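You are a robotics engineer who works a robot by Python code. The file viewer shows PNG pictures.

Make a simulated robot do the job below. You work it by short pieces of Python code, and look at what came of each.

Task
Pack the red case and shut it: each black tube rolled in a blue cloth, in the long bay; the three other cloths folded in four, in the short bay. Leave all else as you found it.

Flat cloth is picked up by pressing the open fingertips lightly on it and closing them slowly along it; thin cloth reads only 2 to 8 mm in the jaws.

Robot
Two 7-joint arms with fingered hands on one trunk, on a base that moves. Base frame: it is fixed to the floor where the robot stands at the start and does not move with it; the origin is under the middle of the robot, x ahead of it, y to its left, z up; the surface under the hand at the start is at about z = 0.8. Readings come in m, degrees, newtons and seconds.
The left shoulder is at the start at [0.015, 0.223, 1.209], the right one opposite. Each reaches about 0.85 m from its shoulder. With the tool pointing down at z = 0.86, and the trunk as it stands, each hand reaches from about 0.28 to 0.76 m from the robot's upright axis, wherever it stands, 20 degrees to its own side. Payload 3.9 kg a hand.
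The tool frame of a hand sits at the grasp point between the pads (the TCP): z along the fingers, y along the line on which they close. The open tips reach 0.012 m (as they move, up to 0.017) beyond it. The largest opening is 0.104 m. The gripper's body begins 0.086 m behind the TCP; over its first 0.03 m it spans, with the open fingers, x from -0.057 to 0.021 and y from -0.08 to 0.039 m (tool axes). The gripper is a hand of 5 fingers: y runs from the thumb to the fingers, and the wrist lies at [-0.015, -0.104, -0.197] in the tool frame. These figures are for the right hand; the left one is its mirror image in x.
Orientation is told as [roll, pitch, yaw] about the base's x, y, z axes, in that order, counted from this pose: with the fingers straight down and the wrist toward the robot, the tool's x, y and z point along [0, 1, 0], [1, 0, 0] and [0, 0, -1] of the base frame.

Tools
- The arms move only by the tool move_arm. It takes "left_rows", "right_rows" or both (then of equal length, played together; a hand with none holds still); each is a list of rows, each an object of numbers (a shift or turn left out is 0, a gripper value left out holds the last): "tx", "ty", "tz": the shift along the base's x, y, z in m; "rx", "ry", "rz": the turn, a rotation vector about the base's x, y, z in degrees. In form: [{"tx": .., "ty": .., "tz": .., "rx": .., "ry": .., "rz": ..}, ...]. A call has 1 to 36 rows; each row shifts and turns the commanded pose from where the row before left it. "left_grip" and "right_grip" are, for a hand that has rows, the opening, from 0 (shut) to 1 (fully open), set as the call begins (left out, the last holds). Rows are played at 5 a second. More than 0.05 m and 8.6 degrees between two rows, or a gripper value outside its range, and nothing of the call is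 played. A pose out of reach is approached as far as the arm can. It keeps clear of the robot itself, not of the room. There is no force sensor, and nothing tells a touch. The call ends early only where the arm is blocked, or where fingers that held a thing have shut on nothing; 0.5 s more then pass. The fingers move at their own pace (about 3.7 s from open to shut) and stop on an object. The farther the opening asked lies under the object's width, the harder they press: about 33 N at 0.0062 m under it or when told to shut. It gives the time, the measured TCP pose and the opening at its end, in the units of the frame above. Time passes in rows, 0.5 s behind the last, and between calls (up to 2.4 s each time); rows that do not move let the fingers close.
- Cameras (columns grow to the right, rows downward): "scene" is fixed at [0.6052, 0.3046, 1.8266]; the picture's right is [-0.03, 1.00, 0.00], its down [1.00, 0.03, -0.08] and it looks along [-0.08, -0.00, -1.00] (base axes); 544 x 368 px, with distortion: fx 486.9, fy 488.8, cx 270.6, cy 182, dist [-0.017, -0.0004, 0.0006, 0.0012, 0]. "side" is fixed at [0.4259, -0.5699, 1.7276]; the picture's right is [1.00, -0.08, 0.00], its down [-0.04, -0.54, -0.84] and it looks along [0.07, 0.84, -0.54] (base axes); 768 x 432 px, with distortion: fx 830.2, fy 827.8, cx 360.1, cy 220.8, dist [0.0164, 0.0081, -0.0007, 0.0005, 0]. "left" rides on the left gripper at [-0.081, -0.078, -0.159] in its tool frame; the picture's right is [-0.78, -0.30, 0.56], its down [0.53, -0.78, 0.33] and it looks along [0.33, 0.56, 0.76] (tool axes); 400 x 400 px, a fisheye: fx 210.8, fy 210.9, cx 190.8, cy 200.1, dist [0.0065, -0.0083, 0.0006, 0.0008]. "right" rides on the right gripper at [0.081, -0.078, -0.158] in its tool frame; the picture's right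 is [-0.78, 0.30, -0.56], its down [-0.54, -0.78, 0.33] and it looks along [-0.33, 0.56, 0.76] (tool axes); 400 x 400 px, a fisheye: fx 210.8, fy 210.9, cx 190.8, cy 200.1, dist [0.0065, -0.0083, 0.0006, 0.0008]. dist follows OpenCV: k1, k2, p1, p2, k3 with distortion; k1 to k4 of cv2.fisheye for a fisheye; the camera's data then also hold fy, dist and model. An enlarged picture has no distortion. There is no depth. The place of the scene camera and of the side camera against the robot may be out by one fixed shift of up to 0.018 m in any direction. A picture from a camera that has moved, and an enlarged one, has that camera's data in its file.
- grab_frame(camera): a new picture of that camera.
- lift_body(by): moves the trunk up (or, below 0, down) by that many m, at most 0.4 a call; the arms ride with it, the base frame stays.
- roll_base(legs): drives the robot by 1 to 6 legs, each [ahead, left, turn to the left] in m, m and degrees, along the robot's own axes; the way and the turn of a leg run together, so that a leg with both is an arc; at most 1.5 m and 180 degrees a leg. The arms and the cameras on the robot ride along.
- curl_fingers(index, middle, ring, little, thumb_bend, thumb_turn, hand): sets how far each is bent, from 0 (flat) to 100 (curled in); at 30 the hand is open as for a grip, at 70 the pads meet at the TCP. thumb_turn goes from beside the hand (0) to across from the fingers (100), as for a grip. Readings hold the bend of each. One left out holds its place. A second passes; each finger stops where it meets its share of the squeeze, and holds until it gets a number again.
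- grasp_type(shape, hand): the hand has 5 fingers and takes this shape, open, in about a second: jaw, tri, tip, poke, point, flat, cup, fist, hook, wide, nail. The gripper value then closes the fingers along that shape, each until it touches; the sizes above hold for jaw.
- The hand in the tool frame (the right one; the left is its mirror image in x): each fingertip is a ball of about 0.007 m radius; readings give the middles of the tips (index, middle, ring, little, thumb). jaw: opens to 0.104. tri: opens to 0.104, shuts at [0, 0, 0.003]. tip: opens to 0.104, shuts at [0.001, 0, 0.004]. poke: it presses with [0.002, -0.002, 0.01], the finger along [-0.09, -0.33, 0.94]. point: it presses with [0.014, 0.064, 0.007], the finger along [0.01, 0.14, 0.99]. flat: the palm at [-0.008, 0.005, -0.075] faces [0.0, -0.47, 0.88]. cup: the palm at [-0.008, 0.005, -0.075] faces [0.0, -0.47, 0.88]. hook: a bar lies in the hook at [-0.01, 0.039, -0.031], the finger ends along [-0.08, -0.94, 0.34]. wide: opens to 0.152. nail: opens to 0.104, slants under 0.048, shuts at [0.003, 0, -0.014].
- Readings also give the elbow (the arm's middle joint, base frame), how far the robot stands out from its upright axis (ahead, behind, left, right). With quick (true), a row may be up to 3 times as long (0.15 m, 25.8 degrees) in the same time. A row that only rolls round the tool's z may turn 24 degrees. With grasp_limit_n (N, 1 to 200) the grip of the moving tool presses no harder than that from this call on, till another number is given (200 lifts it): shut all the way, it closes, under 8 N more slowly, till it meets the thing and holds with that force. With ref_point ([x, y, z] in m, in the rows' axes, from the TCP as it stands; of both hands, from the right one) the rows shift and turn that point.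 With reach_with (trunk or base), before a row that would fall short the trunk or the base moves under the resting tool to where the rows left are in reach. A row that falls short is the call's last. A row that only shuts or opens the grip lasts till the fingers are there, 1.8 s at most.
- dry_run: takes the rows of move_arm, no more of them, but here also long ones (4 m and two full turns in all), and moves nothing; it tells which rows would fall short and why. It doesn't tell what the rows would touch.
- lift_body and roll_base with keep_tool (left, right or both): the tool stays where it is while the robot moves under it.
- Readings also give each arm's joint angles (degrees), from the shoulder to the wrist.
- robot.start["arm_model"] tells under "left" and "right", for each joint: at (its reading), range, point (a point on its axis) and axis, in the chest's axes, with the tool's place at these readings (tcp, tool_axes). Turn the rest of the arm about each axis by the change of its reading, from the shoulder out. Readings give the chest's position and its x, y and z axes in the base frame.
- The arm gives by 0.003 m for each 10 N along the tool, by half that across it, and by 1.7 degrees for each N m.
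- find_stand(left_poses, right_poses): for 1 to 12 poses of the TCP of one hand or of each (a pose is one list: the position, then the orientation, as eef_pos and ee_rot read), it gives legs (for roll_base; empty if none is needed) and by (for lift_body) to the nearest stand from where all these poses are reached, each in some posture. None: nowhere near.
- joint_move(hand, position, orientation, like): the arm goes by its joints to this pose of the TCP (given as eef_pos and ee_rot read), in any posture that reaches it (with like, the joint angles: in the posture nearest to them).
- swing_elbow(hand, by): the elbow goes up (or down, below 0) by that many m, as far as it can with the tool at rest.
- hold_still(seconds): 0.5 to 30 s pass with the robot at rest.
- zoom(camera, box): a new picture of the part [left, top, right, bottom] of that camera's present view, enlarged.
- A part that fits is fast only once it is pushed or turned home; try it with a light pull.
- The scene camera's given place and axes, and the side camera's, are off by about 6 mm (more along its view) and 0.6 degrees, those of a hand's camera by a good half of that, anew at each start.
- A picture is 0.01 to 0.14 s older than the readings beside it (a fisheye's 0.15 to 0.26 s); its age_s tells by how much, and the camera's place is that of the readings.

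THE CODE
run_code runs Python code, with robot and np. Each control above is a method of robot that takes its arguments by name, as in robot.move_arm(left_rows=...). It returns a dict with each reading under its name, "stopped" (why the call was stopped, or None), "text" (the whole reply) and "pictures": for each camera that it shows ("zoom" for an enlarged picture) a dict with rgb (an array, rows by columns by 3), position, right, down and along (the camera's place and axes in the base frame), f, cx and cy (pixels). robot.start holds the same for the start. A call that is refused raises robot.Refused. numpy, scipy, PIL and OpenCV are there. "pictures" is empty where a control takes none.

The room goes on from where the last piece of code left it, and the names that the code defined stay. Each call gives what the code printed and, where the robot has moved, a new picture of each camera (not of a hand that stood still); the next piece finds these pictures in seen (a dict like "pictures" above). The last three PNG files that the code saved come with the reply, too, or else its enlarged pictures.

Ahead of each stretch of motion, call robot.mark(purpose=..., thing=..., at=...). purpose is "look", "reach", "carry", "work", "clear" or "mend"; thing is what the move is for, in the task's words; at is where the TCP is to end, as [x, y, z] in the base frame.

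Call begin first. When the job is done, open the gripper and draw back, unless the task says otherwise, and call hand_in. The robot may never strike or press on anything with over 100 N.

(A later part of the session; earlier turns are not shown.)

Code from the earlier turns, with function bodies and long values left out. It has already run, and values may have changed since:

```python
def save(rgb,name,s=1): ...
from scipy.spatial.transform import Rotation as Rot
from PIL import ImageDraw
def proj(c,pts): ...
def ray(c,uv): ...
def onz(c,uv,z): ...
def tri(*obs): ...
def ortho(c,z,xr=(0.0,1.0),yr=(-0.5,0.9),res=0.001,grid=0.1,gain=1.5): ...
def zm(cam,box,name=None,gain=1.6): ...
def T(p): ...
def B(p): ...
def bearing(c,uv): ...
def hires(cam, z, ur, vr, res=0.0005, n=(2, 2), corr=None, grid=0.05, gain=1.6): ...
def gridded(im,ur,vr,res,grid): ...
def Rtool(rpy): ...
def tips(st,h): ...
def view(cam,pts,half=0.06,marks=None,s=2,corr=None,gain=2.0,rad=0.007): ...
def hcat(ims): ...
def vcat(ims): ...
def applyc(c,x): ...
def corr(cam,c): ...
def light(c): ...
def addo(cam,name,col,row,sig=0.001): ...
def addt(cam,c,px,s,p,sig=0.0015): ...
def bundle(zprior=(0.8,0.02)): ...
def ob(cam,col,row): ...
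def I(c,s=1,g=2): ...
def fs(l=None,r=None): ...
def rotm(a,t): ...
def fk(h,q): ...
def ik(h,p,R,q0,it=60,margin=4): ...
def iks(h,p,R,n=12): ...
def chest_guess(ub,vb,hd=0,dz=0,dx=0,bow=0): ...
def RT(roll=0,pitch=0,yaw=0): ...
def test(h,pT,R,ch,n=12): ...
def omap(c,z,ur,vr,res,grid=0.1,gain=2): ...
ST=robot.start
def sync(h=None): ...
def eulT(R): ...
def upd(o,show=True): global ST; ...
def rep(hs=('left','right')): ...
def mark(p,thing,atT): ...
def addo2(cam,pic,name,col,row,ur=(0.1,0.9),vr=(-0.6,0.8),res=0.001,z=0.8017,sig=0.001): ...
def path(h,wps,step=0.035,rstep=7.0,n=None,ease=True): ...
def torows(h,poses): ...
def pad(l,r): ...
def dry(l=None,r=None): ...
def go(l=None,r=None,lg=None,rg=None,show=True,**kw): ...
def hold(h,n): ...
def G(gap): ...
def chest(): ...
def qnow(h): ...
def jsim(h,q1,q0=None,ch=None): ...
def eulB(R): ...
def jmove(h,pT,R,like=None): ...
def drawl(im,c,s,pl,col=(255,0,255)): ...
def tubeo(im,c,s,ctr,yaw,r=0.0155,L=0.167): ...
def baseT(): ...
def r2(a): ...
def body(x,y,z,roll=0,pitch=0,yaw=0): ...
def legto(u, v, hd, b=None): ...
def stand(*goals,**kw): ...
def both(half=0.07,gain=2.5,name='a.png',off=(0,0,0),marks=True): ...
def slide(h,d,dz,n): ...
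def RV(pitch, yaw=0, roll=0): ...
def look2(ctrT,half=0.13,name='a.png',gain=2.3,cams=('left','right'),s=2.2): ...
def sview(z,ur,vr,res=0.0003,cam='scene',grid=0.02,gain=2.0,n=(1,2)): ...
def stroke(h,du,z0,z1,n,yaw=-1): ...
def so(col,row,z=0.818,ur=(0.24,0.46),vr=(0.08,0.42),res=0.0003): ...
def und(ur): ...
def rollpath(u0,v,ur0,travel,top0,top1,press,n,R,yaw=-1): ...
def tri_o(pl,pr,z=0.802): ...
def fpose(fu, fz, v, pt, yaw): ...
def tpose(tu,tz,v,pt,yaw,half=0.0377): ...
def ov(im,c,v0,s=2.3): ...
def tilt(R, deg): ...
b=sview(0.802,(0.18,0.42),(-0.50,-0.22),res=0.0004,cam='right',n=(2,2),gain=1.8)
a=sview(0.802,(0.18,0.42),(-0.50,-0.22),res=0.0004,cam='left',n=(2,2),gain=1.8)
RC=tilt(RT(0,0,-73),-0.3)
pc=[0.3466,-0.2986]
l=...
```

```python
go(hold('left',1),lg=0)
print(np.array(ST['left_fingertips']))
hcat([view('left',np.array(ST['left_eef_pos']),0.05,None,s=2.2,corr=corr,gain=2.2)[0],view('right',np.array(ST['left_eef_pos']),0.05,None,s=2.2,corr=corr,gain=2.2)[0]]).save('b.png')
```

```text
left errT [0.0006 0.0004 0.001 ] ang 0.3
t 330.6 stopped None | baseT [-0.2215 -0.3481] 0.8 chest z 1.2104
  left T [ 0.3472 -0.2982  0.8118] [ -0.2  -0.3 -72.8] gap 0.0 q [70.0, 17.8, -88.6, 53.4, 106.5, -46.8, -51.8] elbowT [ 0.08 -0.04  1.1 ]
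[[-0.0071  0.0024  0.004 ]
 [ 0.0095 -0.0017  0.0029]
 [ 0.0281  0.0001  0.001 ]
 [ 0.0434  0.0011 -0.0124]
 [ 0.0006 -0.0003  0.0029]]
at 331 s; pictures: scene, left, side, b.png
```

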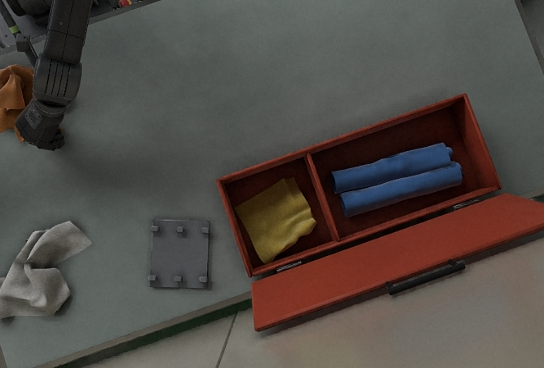

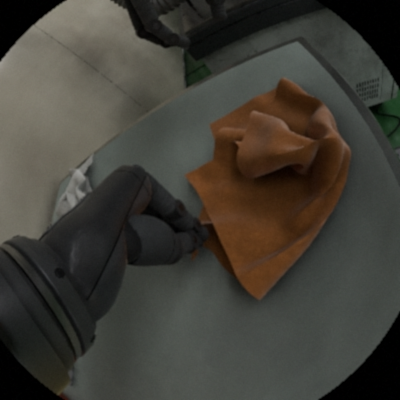

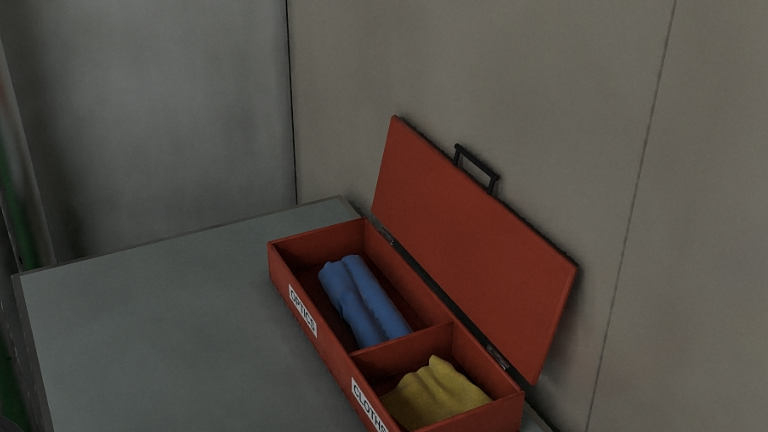

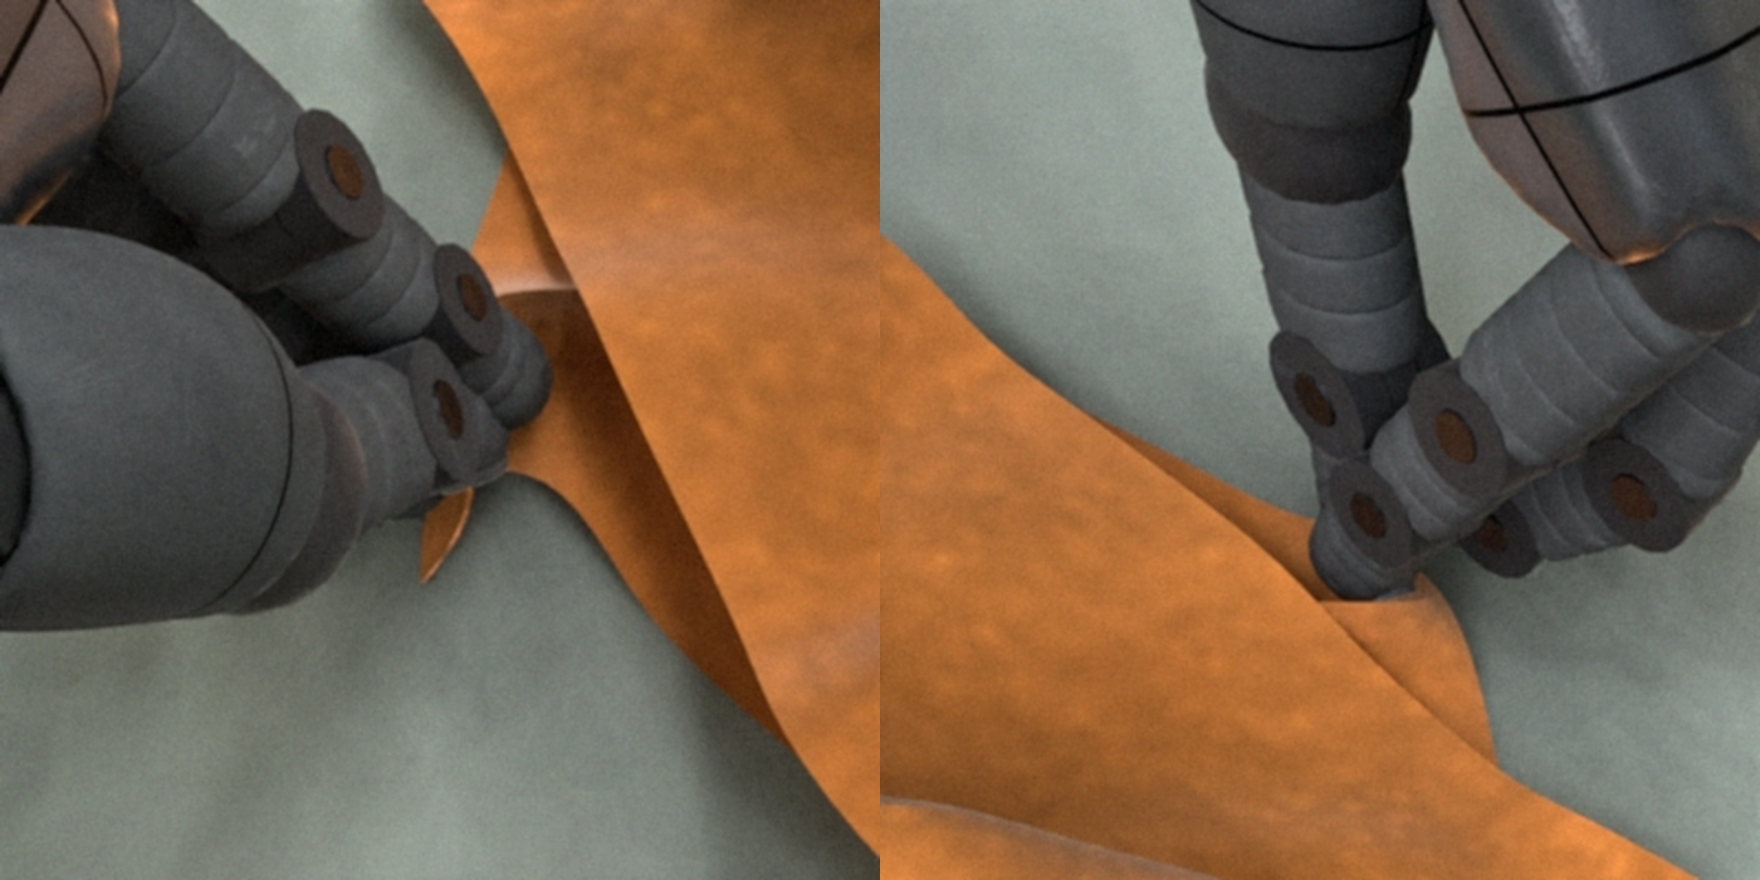

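```python
l=path('left',[([0.352,-0.292,0.836],RC)],n=4)
mark('mend','orange cloth',[0.352,-0.292,0.836]);go(l)
print(np.array(ST['left_fingertips']))
hcat([view('left',np.array(ST['left_eef_pos']),0.06,None,s=2.2,corr=corr,gain=2.2)[0],view('right',np.array(ST['left_eef_pos'])-[0,0,0.01],0.06,None,s=2.2,corr=corr,gain=2.2)[0]]).save('b.png')
```

```text
left errT [0.0006 0.0004 0.0002] ang 0.4
t 331.9 stopped None | baseT [-0.2215 -0.3481] 0.8 chest z 1.2104
  left T [ 0.3526 -0.2916  0.8362] [ -0.3  -0.2 -72.8] gap 0.0 q [72.1, 19.2, -87.8, 55.2, 106.3, -49.0, -50.3] elbowT [ 0.09 -0.03  1.11]
[[-0.006   0.0044  0.0045]
 [ 0.0108  0.0009  0.0039]
 [ 0.0275  0.0029 -0.0004]
 [ 0.0429  0.0031 -0.0112]
 [ 0.0009 -0.0033  0.0033]]
at 332 s; pictures: scene, left, side, b.png
```

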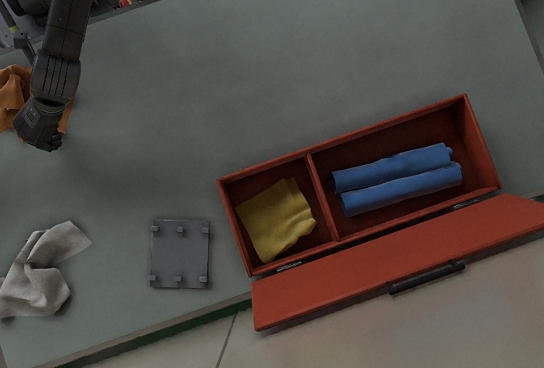

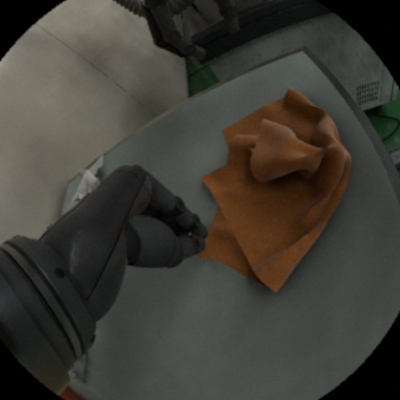

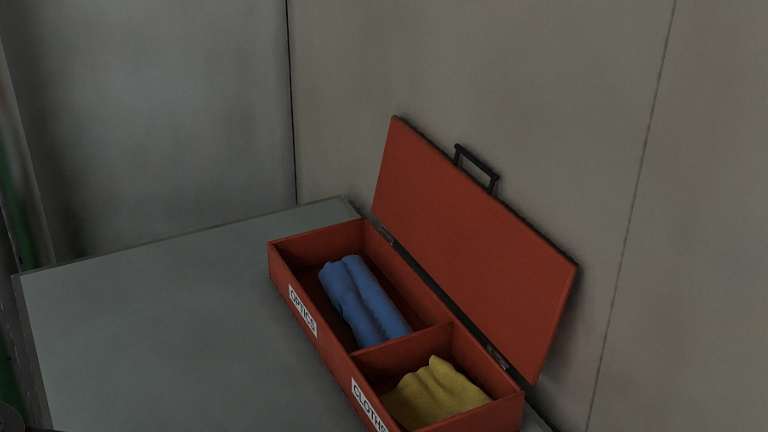

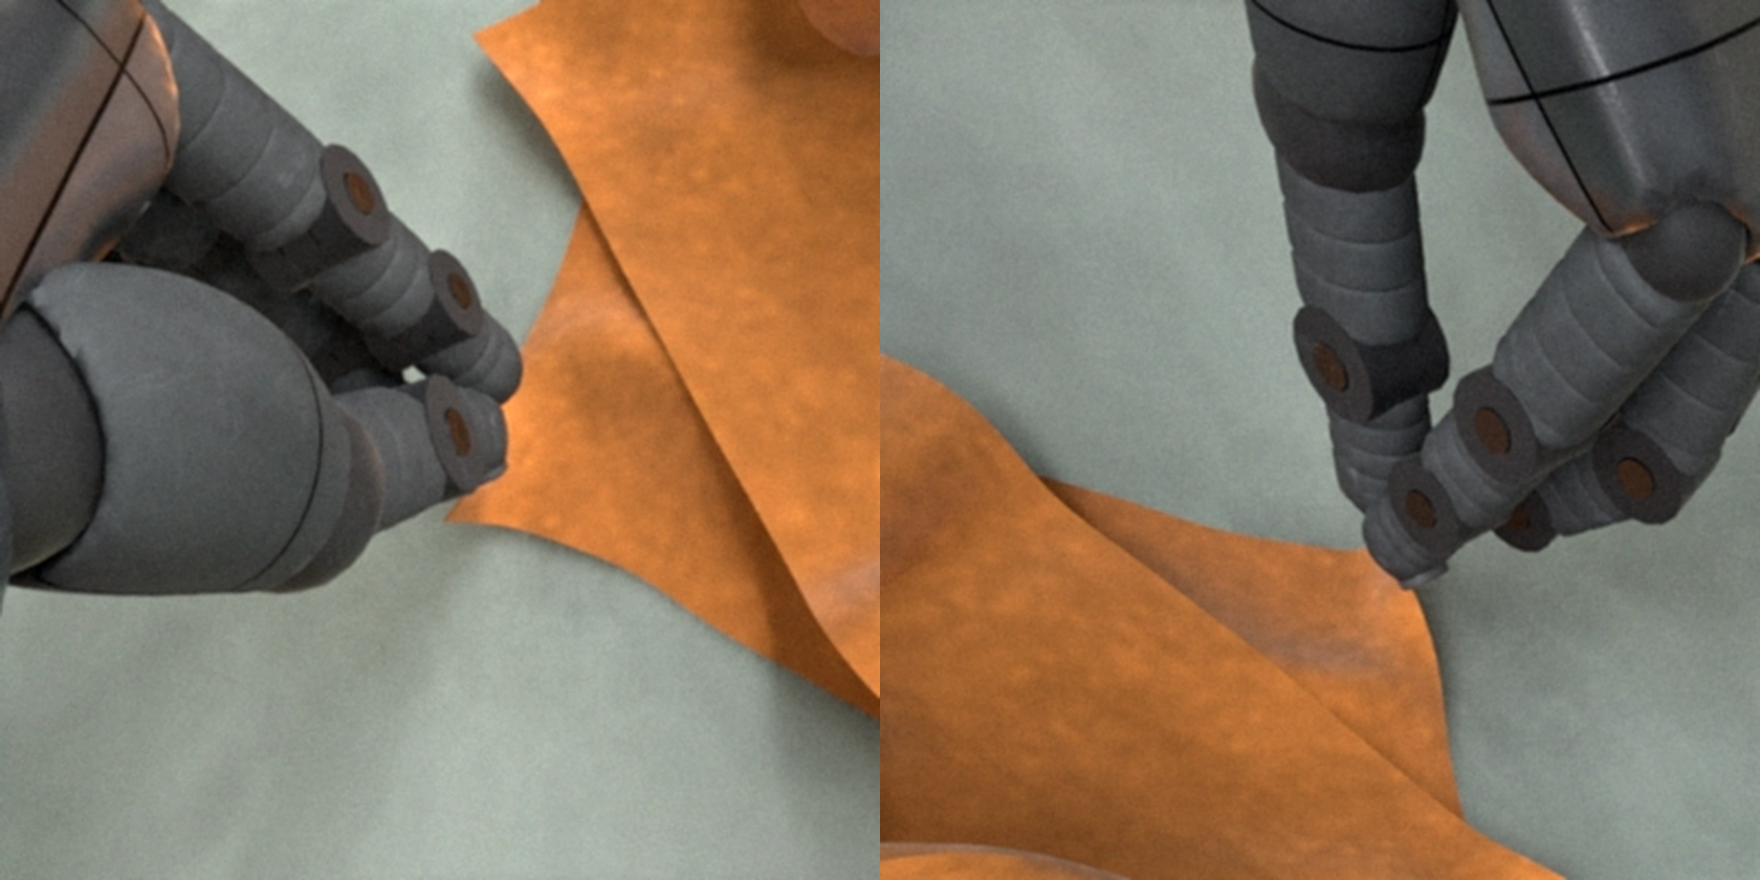

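```python
imA,cA=view('left',B([0.29,-0.37,0.81]),0.10,None,s=2.4,corr=corr,gain=2.2)
imB,cB=view('right',B([0.29,-0.37,0.81]),0.10,None,s=2.4,corr=corr,gain=2.2)
def gridim(im,step=100):
    im=im.copy();d=ImageDraw.Draw(im)
    for x in range(0,im.width,step): d.line([(x,0),(x,8)],fill=(255,255,0));d.text((x+2,8),str(x),fill=(255,255,0))
    for y in range(0,im.height,step): d.line([(0,y),(8,y)],fill=(255,255,0));d.text((10,y),str(y),fill=(255,255,0))
    return im
hcat([imA,imB]).save('b.png');print(imA.size,imB.size)
b=sview(0.802,(0.18,0.42),(-0.50,-0.22),res=0.0004,cam='right',n=(2,2),gain=1.8)
a=sview(0.802,(0.18,0.42),(-0.50,-0.22),res=0.0004,cam='left',n=(2,2),gain=1.8)
hcat([a,b]).save('c.png');print(T(np.array(cA['position'])),T(np.array(cB['position'])))
```

```text
(960, 960) (960, 960)
[ 0.2509 -0.2399  0.9987] [ 0.1619 -0.4533  1.0597]
at 332 s; pictures: b.png, c.png
```

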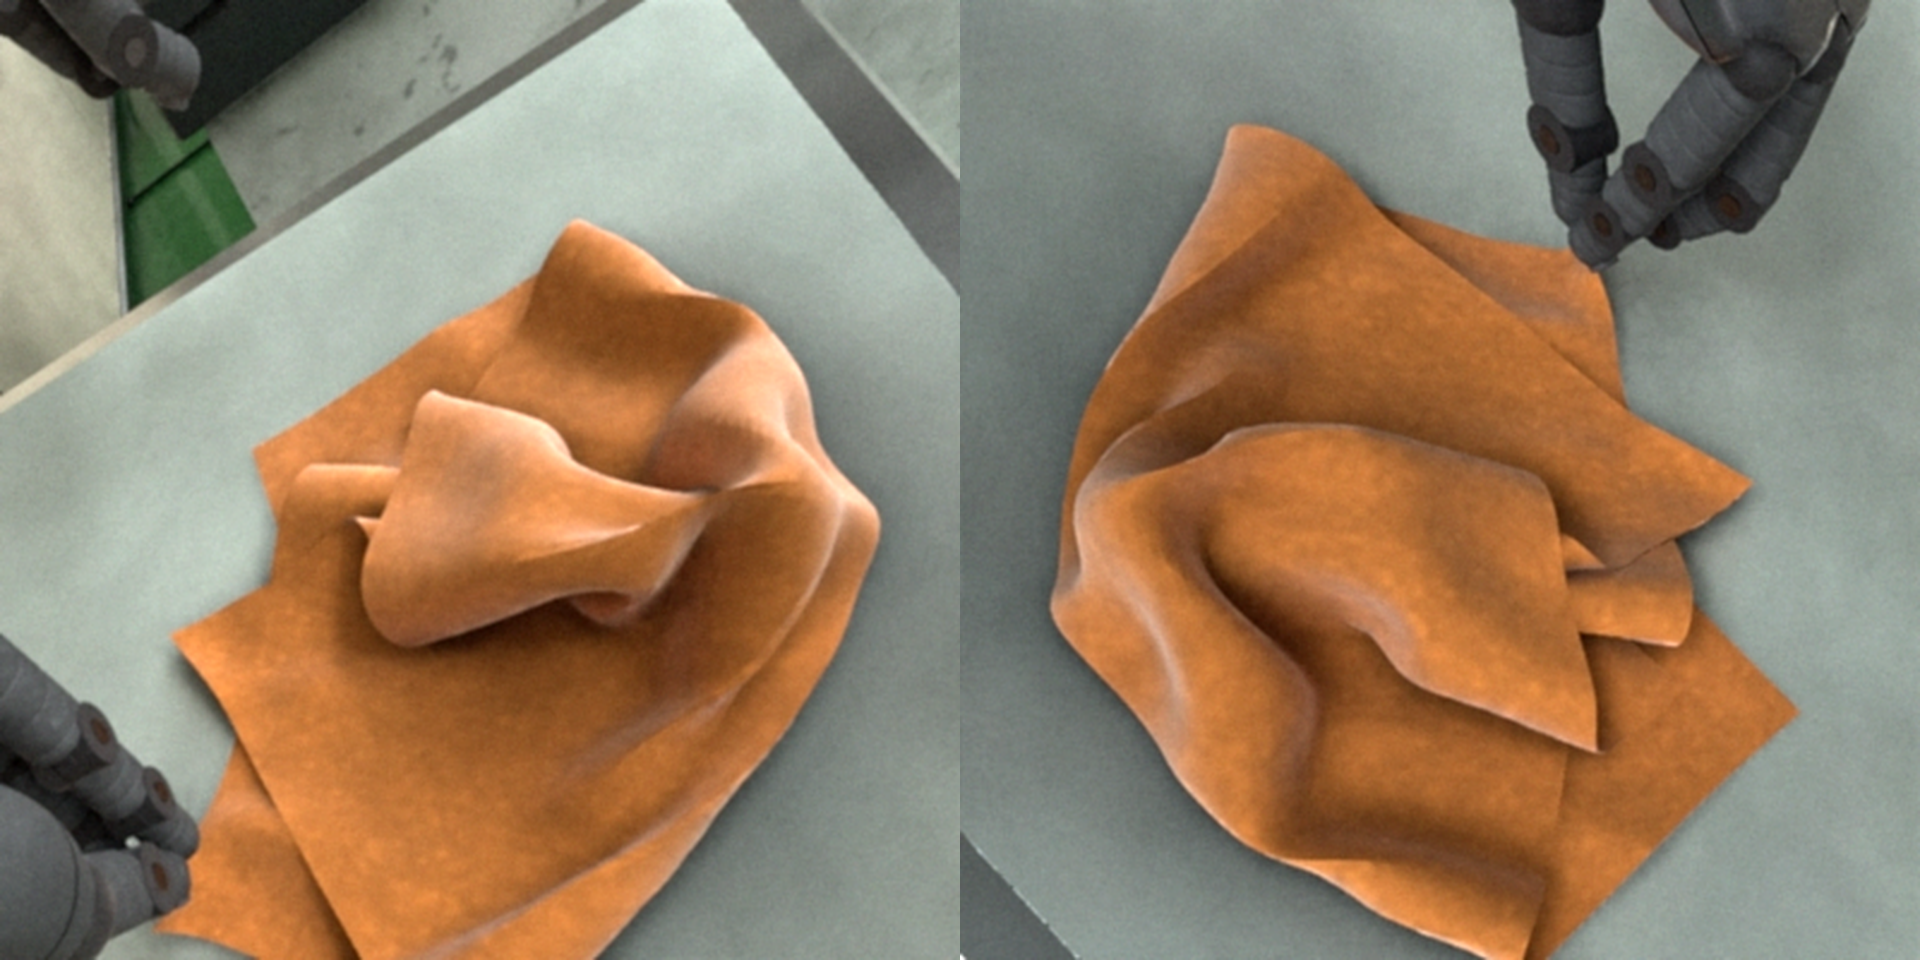

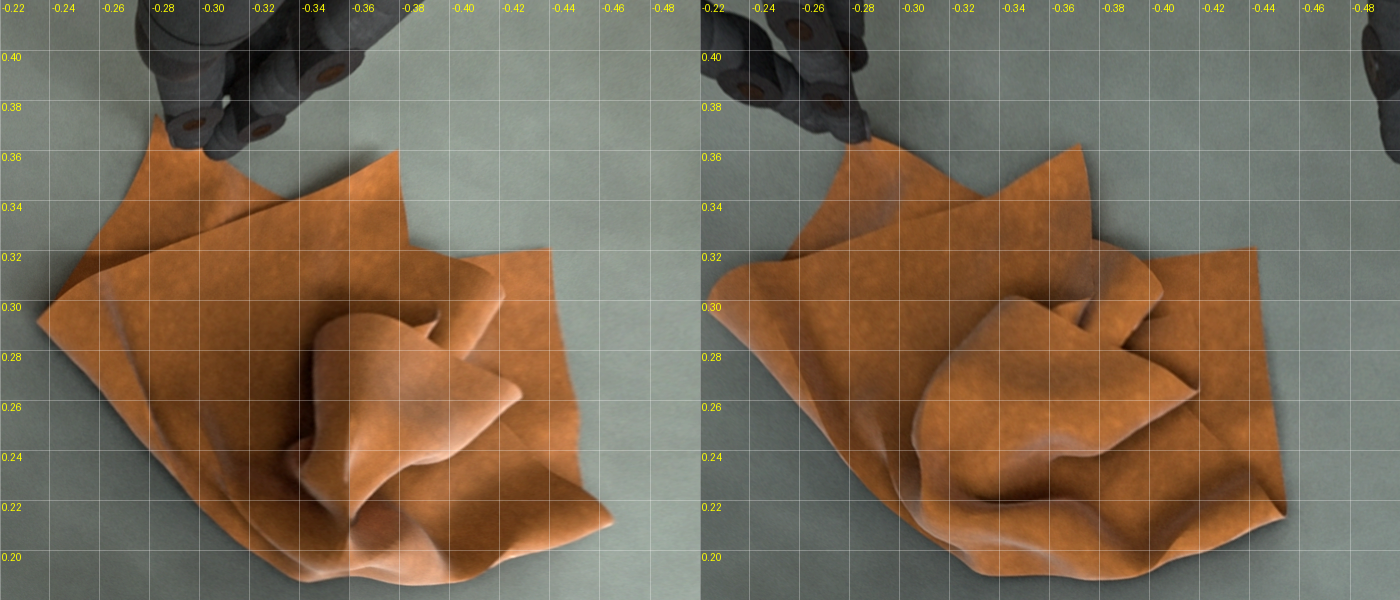

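```python
def px(p,s=2.4,off=0): return (np.array([p[0]-off,p[1]])+.5)/s-.5
def tri2(a,b,cA=cA,cB=cB,s=2.4,off=960):
    X,e=tri((cA,px(a,s)),(cB,px(b,s,off)));return T(X).round(4),e
print('C1',tri2((172,637),(1753,483)))
print('C4',tri2((253,449),(1799,712)))
print('C2?',tri2((430,391),(1598,750)))
print('ridge far',tri2((375,625),(1545,482)))
print('pleat',tri2((305,467),(1685,642)))
print('small tip',tri2((355,517),(1603,568)))
def stereo_curve(PA,PB,cA,cB,s=2.4,off=960,n=12):
    PA=np.array(PA,float);PB=np.array(PB,float)
    def samp(P,k):
        d=np.r_[0,np.cumsum(np.linalg.norm(np.diff(P,axis=0),axis=1))];t=np.linspace(0,d[-1],k);return np.c_[np.interp(t,d,P[:,0]),np.interp(t,d,P[:,1])]
    out=[]
    for a in samp(PA,n):
        best=min((tri((cA,px(a,s)),(cB,px(b,s,off))) for b in samp(PB,120)),key=lambda t:sum(t[1]));out.append([*T(best[0]),sum(best[1])])
    return np.array(out).round(4)
print(stereo_curve([(172,637),(200,672),(228,718),(243,745),(300,850),(358,958)],[(1753,483),(1680,440),(1628,408),(1540,335),(1384,210)],cA,cB,n=8))
print(stereo_curve([(172,637),(220,610),(272,583)],[(1753,483),(1705,520),(1660,548),(1620,568)],cA,cB,n=5))
print(stereo_curve([(430,391),(412,425),(400,470),(380,520),(362,575)],[(1598,750),(1594,690),(1578,620),(1562,540),(1550,490)],cA,cB,n=7))
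print(stereo_curve([(430,391),(490,405),(545,423),(575,460)],[(1598,750),(1500,712),(1420,685),(1375,637)],cA,cB,n=6))
```

```text
C1 (array([ 0.3568, -0.374 ,  0.8083]), [0.0007, 0.0007])
C4 (array([ 0.3217, -0.442 ,  0.8005]), [0.0004, 0.0004])
C2? (array([ 0.2609, -0.4197,  0.8109]), [0.0006, 0.0006])
ridge far (array([ 0.293 , -0.3502,  0.8142]), [0.0026, 0.0026])
pleat (array([ 0.299 , -0.4083,  0.8161]), [0.0013, 0.0013])
small tip (array([ 0.2888, -0.3806,  0.8207]), [0.0008, 0.0008])
[[ 0.3552 -0.3724  0.8099  0.0002]
 [ 0.345  -0.3533  0.8096  0.0002]
 [ 0.3395 -0.3373  0.8062  0.0002]
 [ 0.3325 -0.3199  0.808   0.0002]
 [ 0.3257 -0.3037  0.8106  0.    ]
 [ 0.3201 -0.2896  0.8119  0.0002]
 [ 0.3152 -0.2768  0.8129  0.0002]
 [ 0.3109 -0.2652  0.8136  0.    ]]
[[ 0.3564 -0.374   0.8077  0.0002]
 [ 0.3468 -0.3756  0.8077  0.0002]
 [ 0.3375 -0.377   0.8077  0.0002]
 [ 0.3282 -0.378   0.8078  0.    ]
 [ 0.3193 -0.3788  0.8083  0.0002]]
[[ 0.2612 -0.417   0.814   0.    ]
 [ 0.2671 -0.4077  0.816   0.    ]
 [ 0.2718 -0.3993  0.8151  0.    ]
 [ 0.2763 -0.3894  0.8162  0.    ]
 [ 0.2809 -0.3786  0.8196  0.    ]
 [ 0.2854 -0.3701  0.8198  0.    ]
 [ 0.2894 -0.3603  0.8218  0.    ]]
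[[ 0.2609 -0.4197  0.8109  0.0012]
 [ 0.254  -0.4106  0.8124  0.    ]
 [ 0.2472 -0.4013  0.8144  0.    ]
 [ 0.2414 -0.3931  0.8149  0.0002]
 [ 0.2369 -0.3856  0.8134  0.0002]
 [ 0.2349 -0.3744  0.8149  0.    ]]
at 332 s; pictures: none, as the robot has not moved
```

```python
RC=tilt(RT(0,0,-85),-25);pc=np.array([0.268,-0.3415,0.8325])
l=path('left',[([0.33,-0.295,0.862],tilt(RT(0,0,-77),-8)),([0.280,-0.318,0.862],tilt(RT(0,0,-83),-22)),([0.268,-0.332,0.840],RC),(pc,RC)],n=10)
print(T(l[-1][0]+RC@np.array([0,-0.03,0.003])),T(l[-1][0]+RC@np.array([0,0.03,0.004])))
if dry(l):
    mark('mend','orange cloth',pc)
    go(l,lg=G(0.045))
hcat([view('left',np.array(ST['left_eef_pos']),0.06,None,s=2.2,corr=corr,gain=2.2)[0],view('right',np.array(ST['left_eef_pos']),0.07,None,s=2.2,corr=corr,gain=2.2)[0]]).save('b.png')
```

```text
[ 0.2657 -0.3157  0.8171] [ 0.2705 -0.3703  0.8416]
DRY 10 rows: every row is in reach
   left errT [-0.0001  0.0009 -0.0003] ang 0.1
t 334.7 stopped None | baseT [-0.2215 -0.3481] 0.8 chest z 1.2117
  left T [ 0.2679 -0.3406  0.8322] [  0.  -25.1 -85. ] gap 0.0445 q [53.9, 27.3, -71.9, 70.6, 120.8, -45.3, -77.4] elbowT [0.03 0.02 1.04]
at 335 s; pictures: scene, left, side, b.png
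```

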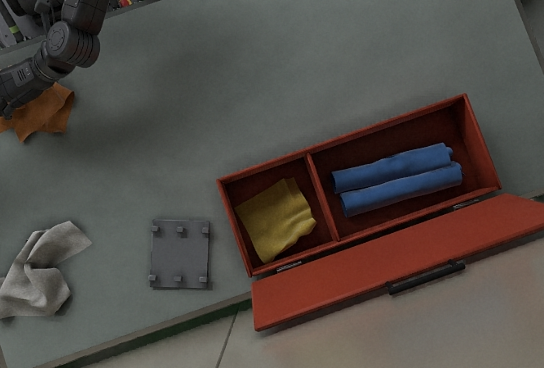

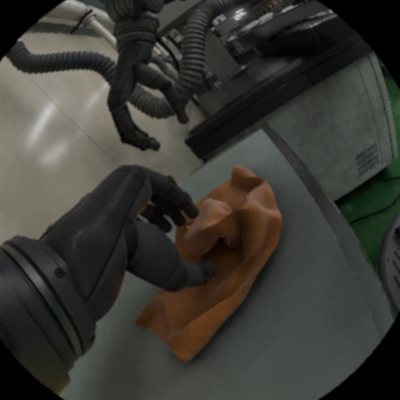

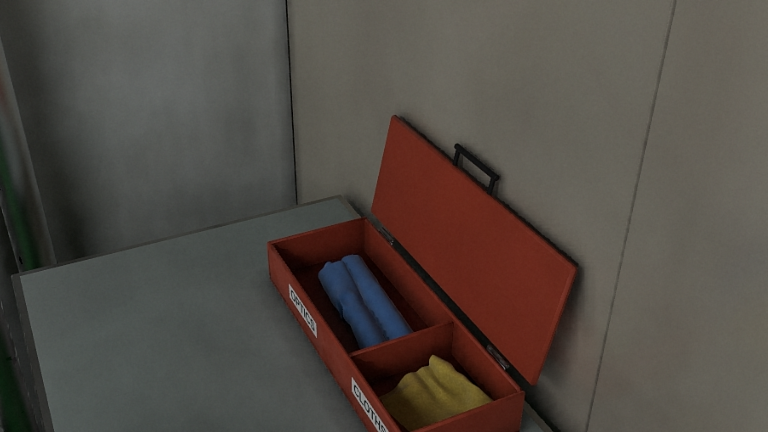

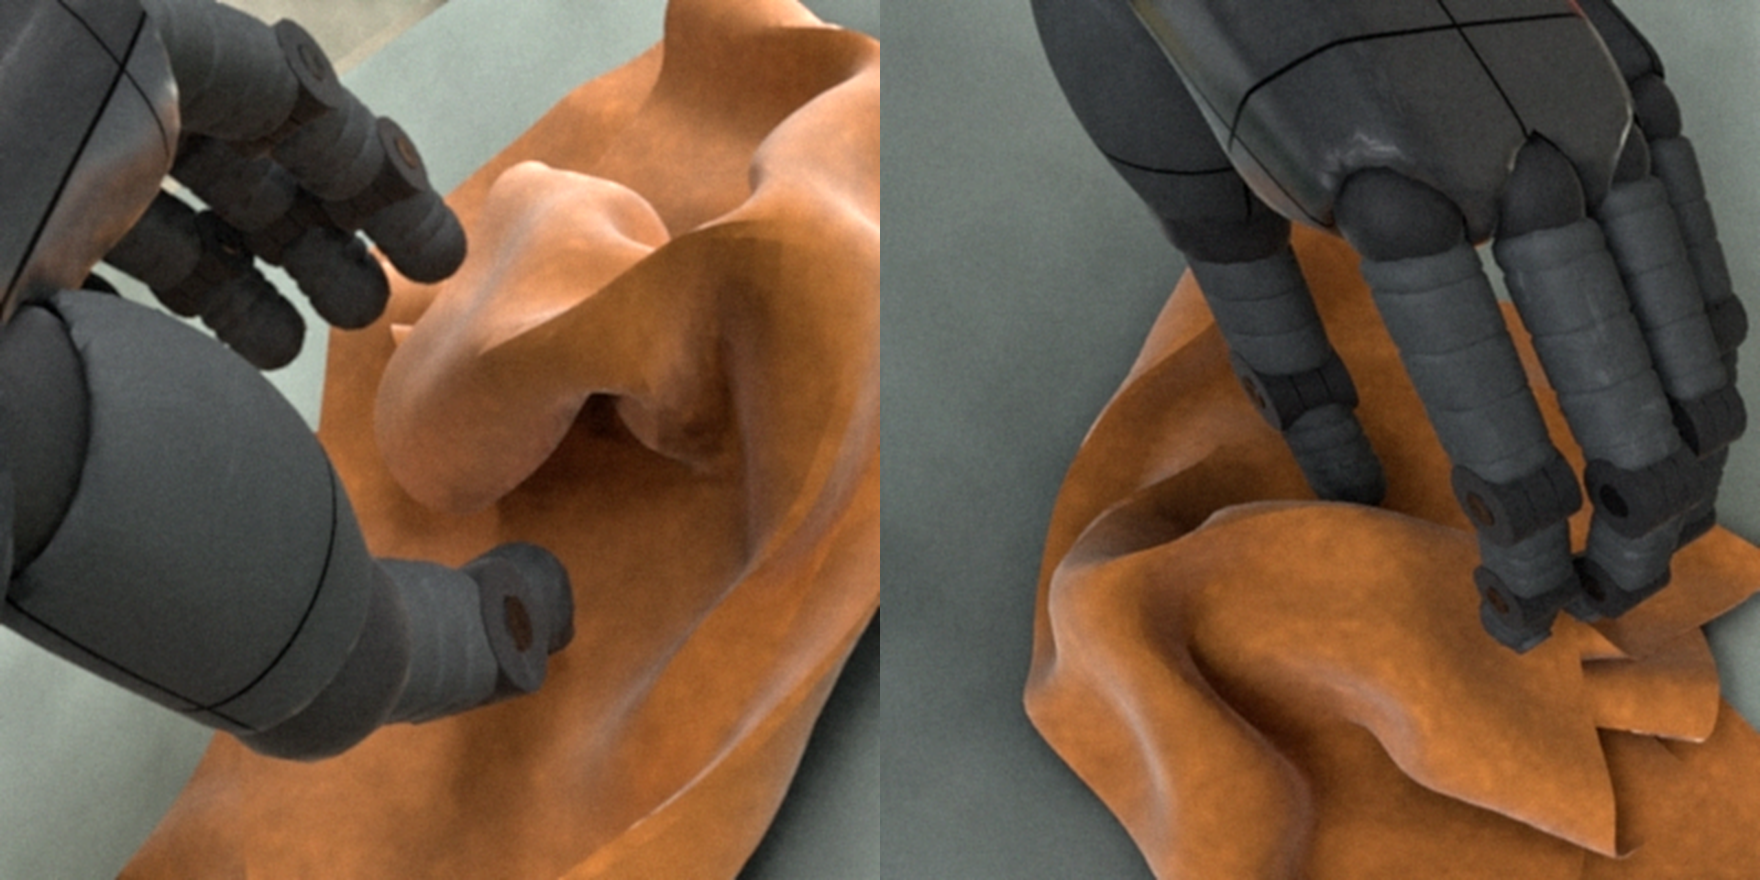

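```python
pc2=[0.268,-0.346,0.830]
l=path('left',[(pc2,RC)],n=3);l+=[l[-1]]*7
go(l,lg=0)
print(np.array(ST['left_fingertips'])[[0,1,4]])
RC2=tilt(RT(0,0,-85),-32)
l=path('left',[([0.272,-0.335,0.905],RC2)],n=6)
mark('mend','orange cloth',[0.272,-0.335,0.905]);go(l)
imA,cA=view('left',B([0.27,-0.38,0.86]),0.11,None,s=2.4,corr=corr,gain=2.2)
imB,cB=view('right',B([0.27,-0.38,0.86]),0.11,None,s=2.4,corr=corr,gain=2.2)
hcat([imA,imB]).save('b.png');print(imA.size,imB.size)
```

```text
left errT [-0.0001  0.0009 -0.0004] ang 0.1
t 337.2 stopped None | baseT [-0.2215 -0.3481] 0.8 chest z 1.2117
  left T [ 0.2679 -0.3451  0.8296] [  0.  -25.1 -85. ] gap 0.0 q [53.7, 26.7, -71.9, 70.1, 120.5, -45.0, -77.4] elbowT [0.03 0.01 1.03]
[[-0.007   0.0024  0.0043]
 [ 0.0113  0.0023  0.0044]
 [ 0.0016 -0.0064  0.003 ]]
   left errT [0.0004 0.0007 0.0005] ang 0.1
t 338.9 stopped None | baseT [-0.2215 -0.3481] 0.8 chest z 1.2113
  left T [ 0.2724 -0.3343  0.9055] [ -0.1 -32.  -85. ] gap 0.0 q [55.5, 31.5, -66.9, 76.9, 125.7, -47.5, -75.7] elbowT [0.03 0.04 1.05]
(960, 960) (960, 960)
at 339 s; pictures: scene, left, side, b.png
```

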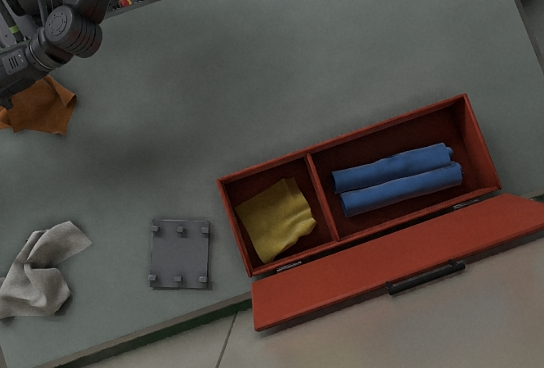

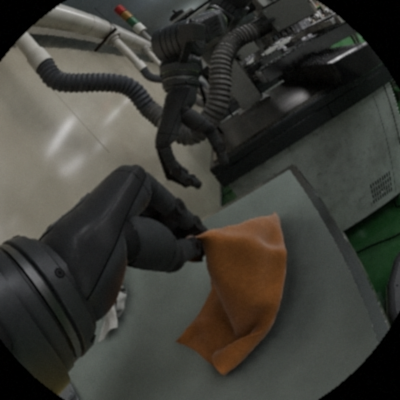

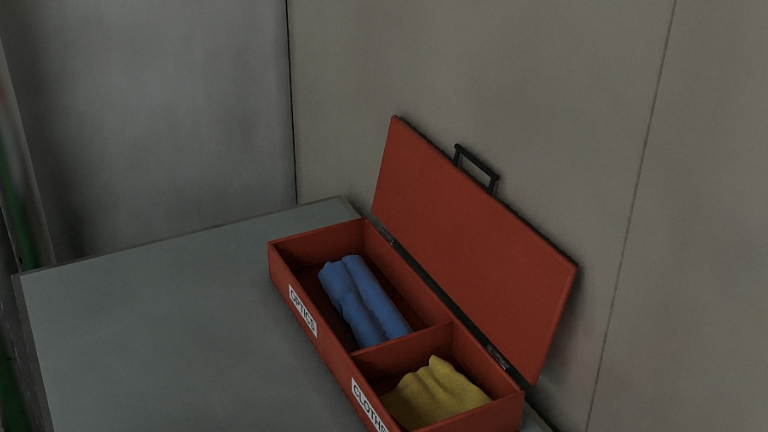

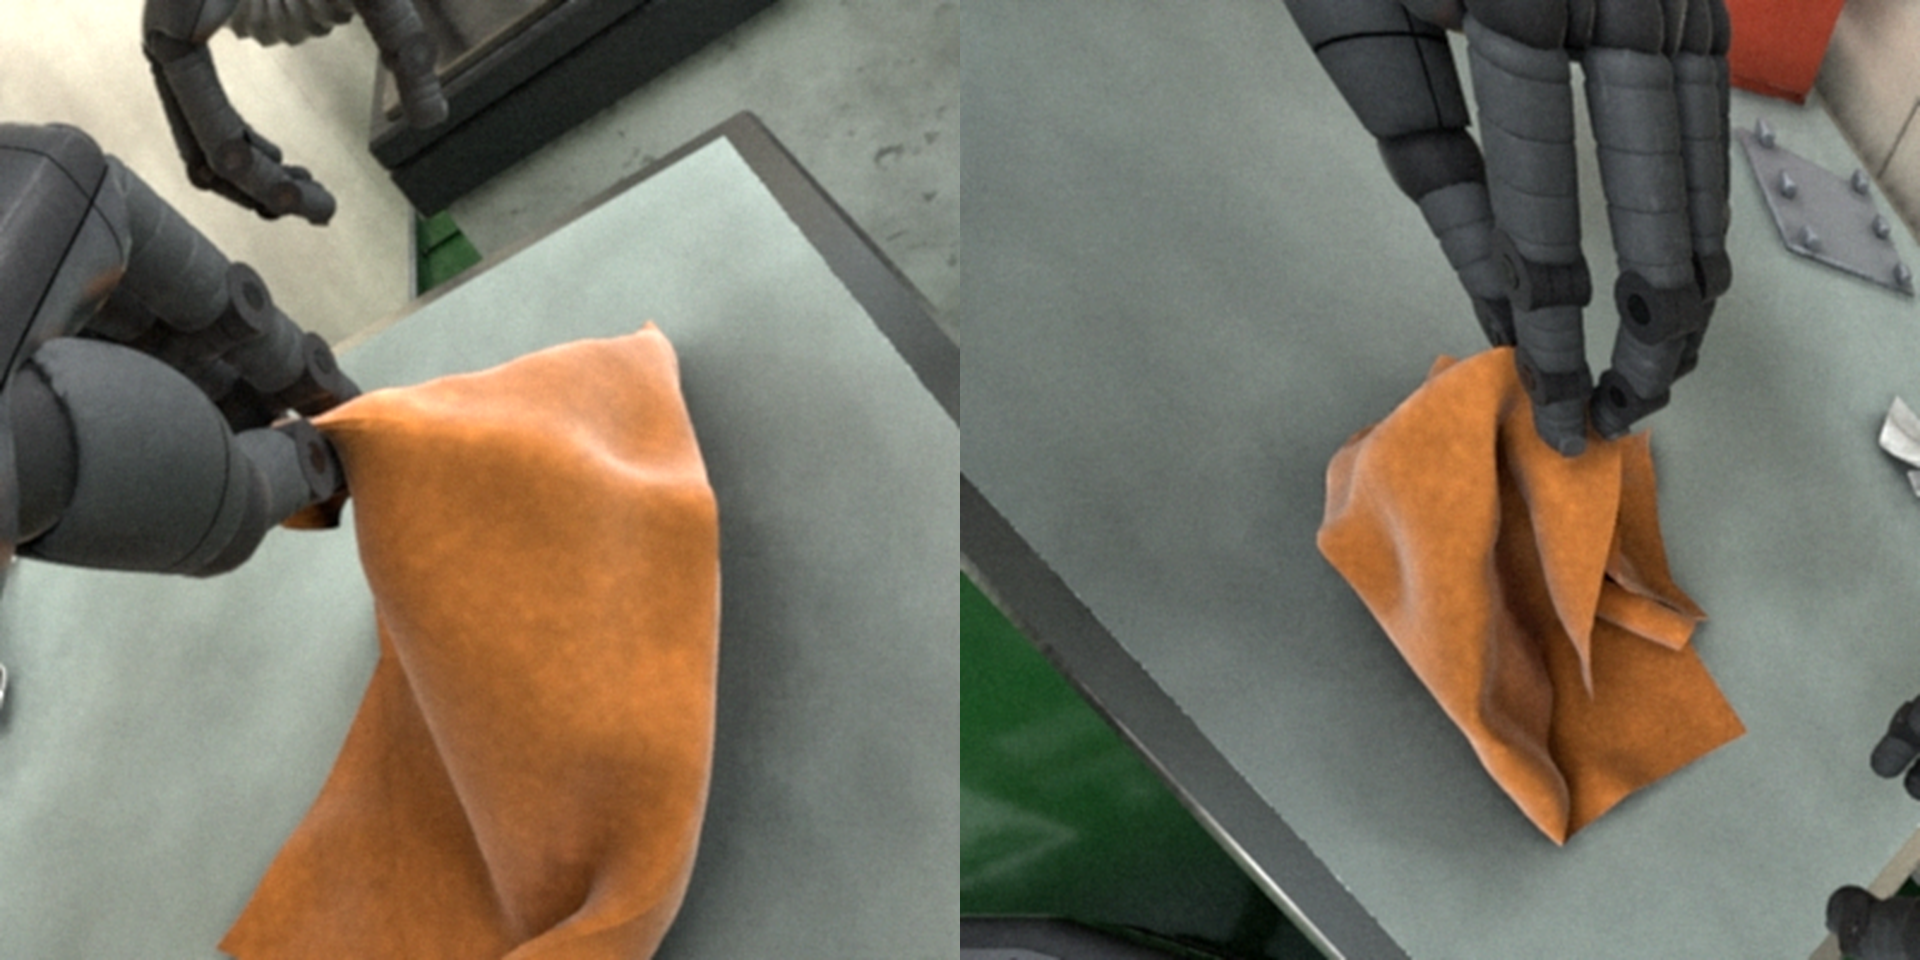

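```python
cB1=cB
pin=np.array(ST['left_eef_pos'])+RC2@np.array([0,0,0.004])
d=ray(cB,px((1592,697),off=960))[0];o=np.array(cB['position'])
for t in np.arange(0.19,0.29,0.01): print(round(t,2),T(o+t*d).round(3),round(np.linalg.norm(o+t*d-pin),3))
def rollR(roll,yaw=0,pitch=0):  # +roll: fingers point to the left (+v)
    return Rot.from_rotvec(B([0,0,np.radians(yaw)])).as_matrix()@Rot.from_rotvec(B([np.radians(roll),0,0])).as_matrix()@RV(pitch,0)
RG=rollR(45,0);print(T(RG[:,2]),T(RG[:,0]))
r=path('right',[([0.268,-0.455,0.885],RG)],n=8)
dry(None,r);print(test('right',[0.265,-0.385,0.86],RG,chest())[:4])
```

```text
0.19 [ 0.227 -0.411  0.886] 0.089
0.2 [ 0.23  -0.409  0.877] 0.087
0.21 [ 0.234 -0.406  0.868] 0.087
0.22 [ 0.237 -0.404  0.859] 0.088
0.23 [ 0.241 -0.402  0.85 ] 0.09
0.24 [ 0.244 -0.4    0.841] 0.093
0.25 [ 0.247 -0.397  0.831] 0.097
0.26 [ 0.251 -0.395  0.822] 0.101
0.27 [ 0.254 -0.393  0.813] 0.107
0.28 [ 0.258 -0.391  0.804] 0.113
[ 0.      0.7071 -0.7071] [0.     0.7071 0.7071]
DRY 8 rows: every row is in reach
[([63, 44, -94, 102, -160, 25, -68], [0.02, -0.78, 1.09]), ([45, 43, -70, 102, -147, 31, -94], [-0.02, -0.78, 1.03]), ([11, -9, 3, 102, 29, -72, 13], [-0.13, -0.52, 0.9]), ([39, 41, -62, 102, -144, 34, -102], [-0.03, -0.77, 1.01])]
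at 339 s; pictures: scene, side
```

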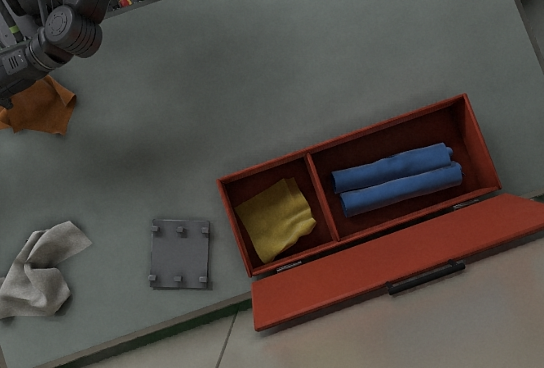

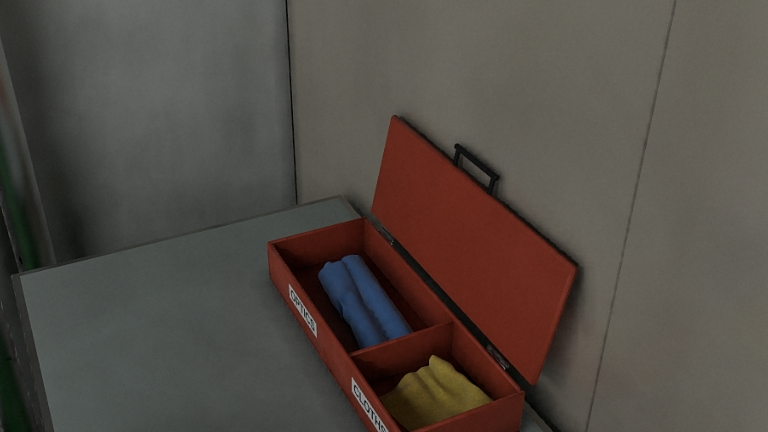

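```python
RG=rollR(35,-12)
r=path('right',[([0.232,-0.452,0.872],RG)],n=7)
if dry(None,r):
    mark('mend','orange cloth',[0.232,-0.452,0.872]);go(None,r,rg=G(0.05))
imB,cB=view('right',B([0.245,-0.39,0.865]),0.08,None,s=2.4,corr=corr,gain=2.2)
imA,cA=view('left',B([0.25,-0.38,0.86]),0.11,None,s=2.4,corr=corr,gain=2.2)
d1=ray(cB1,px((1592,697),off=960))[0];o1=np.array(cB1['position'])
dr=ImageDraw.Draw(imB)
for t in np.arange(0.19,0.26,0.01):
    q=(proj(cB,o1+t*d1)[0]+.5)*2.4-.5;dr.ellipse([q[0]-3,q[1]-3,q[0]+3,q[1]+3],outline=(0,255,0));dr.text((q[0]+5,q[1]),str(round(t,2)),fill=(0,255,0))
hcat([imA,imB]).save('b.png');print(imA.size,imB.size)
```

```text
DRY 7 rows: every row is in reach
   right errT [-0.0002 -0.0003 -0.0004] ang 0.1
t 340.7 stopped None | baseT [-0.2215 -0.3481] 0.8 chest z 1.2104
  right T [ 0.2318 -0.4523  0.8716] [ 35.1  -0.  -12. ] gap 0.0496 q [50.6, 53.5, -78.7, 118.3, 18.2, -48.5, 107.9] elbowT [-0.04 -0.82  1.08]
(960, 960) (960, 960)
at 341 s; pictures: scene, right, side, b.png
```

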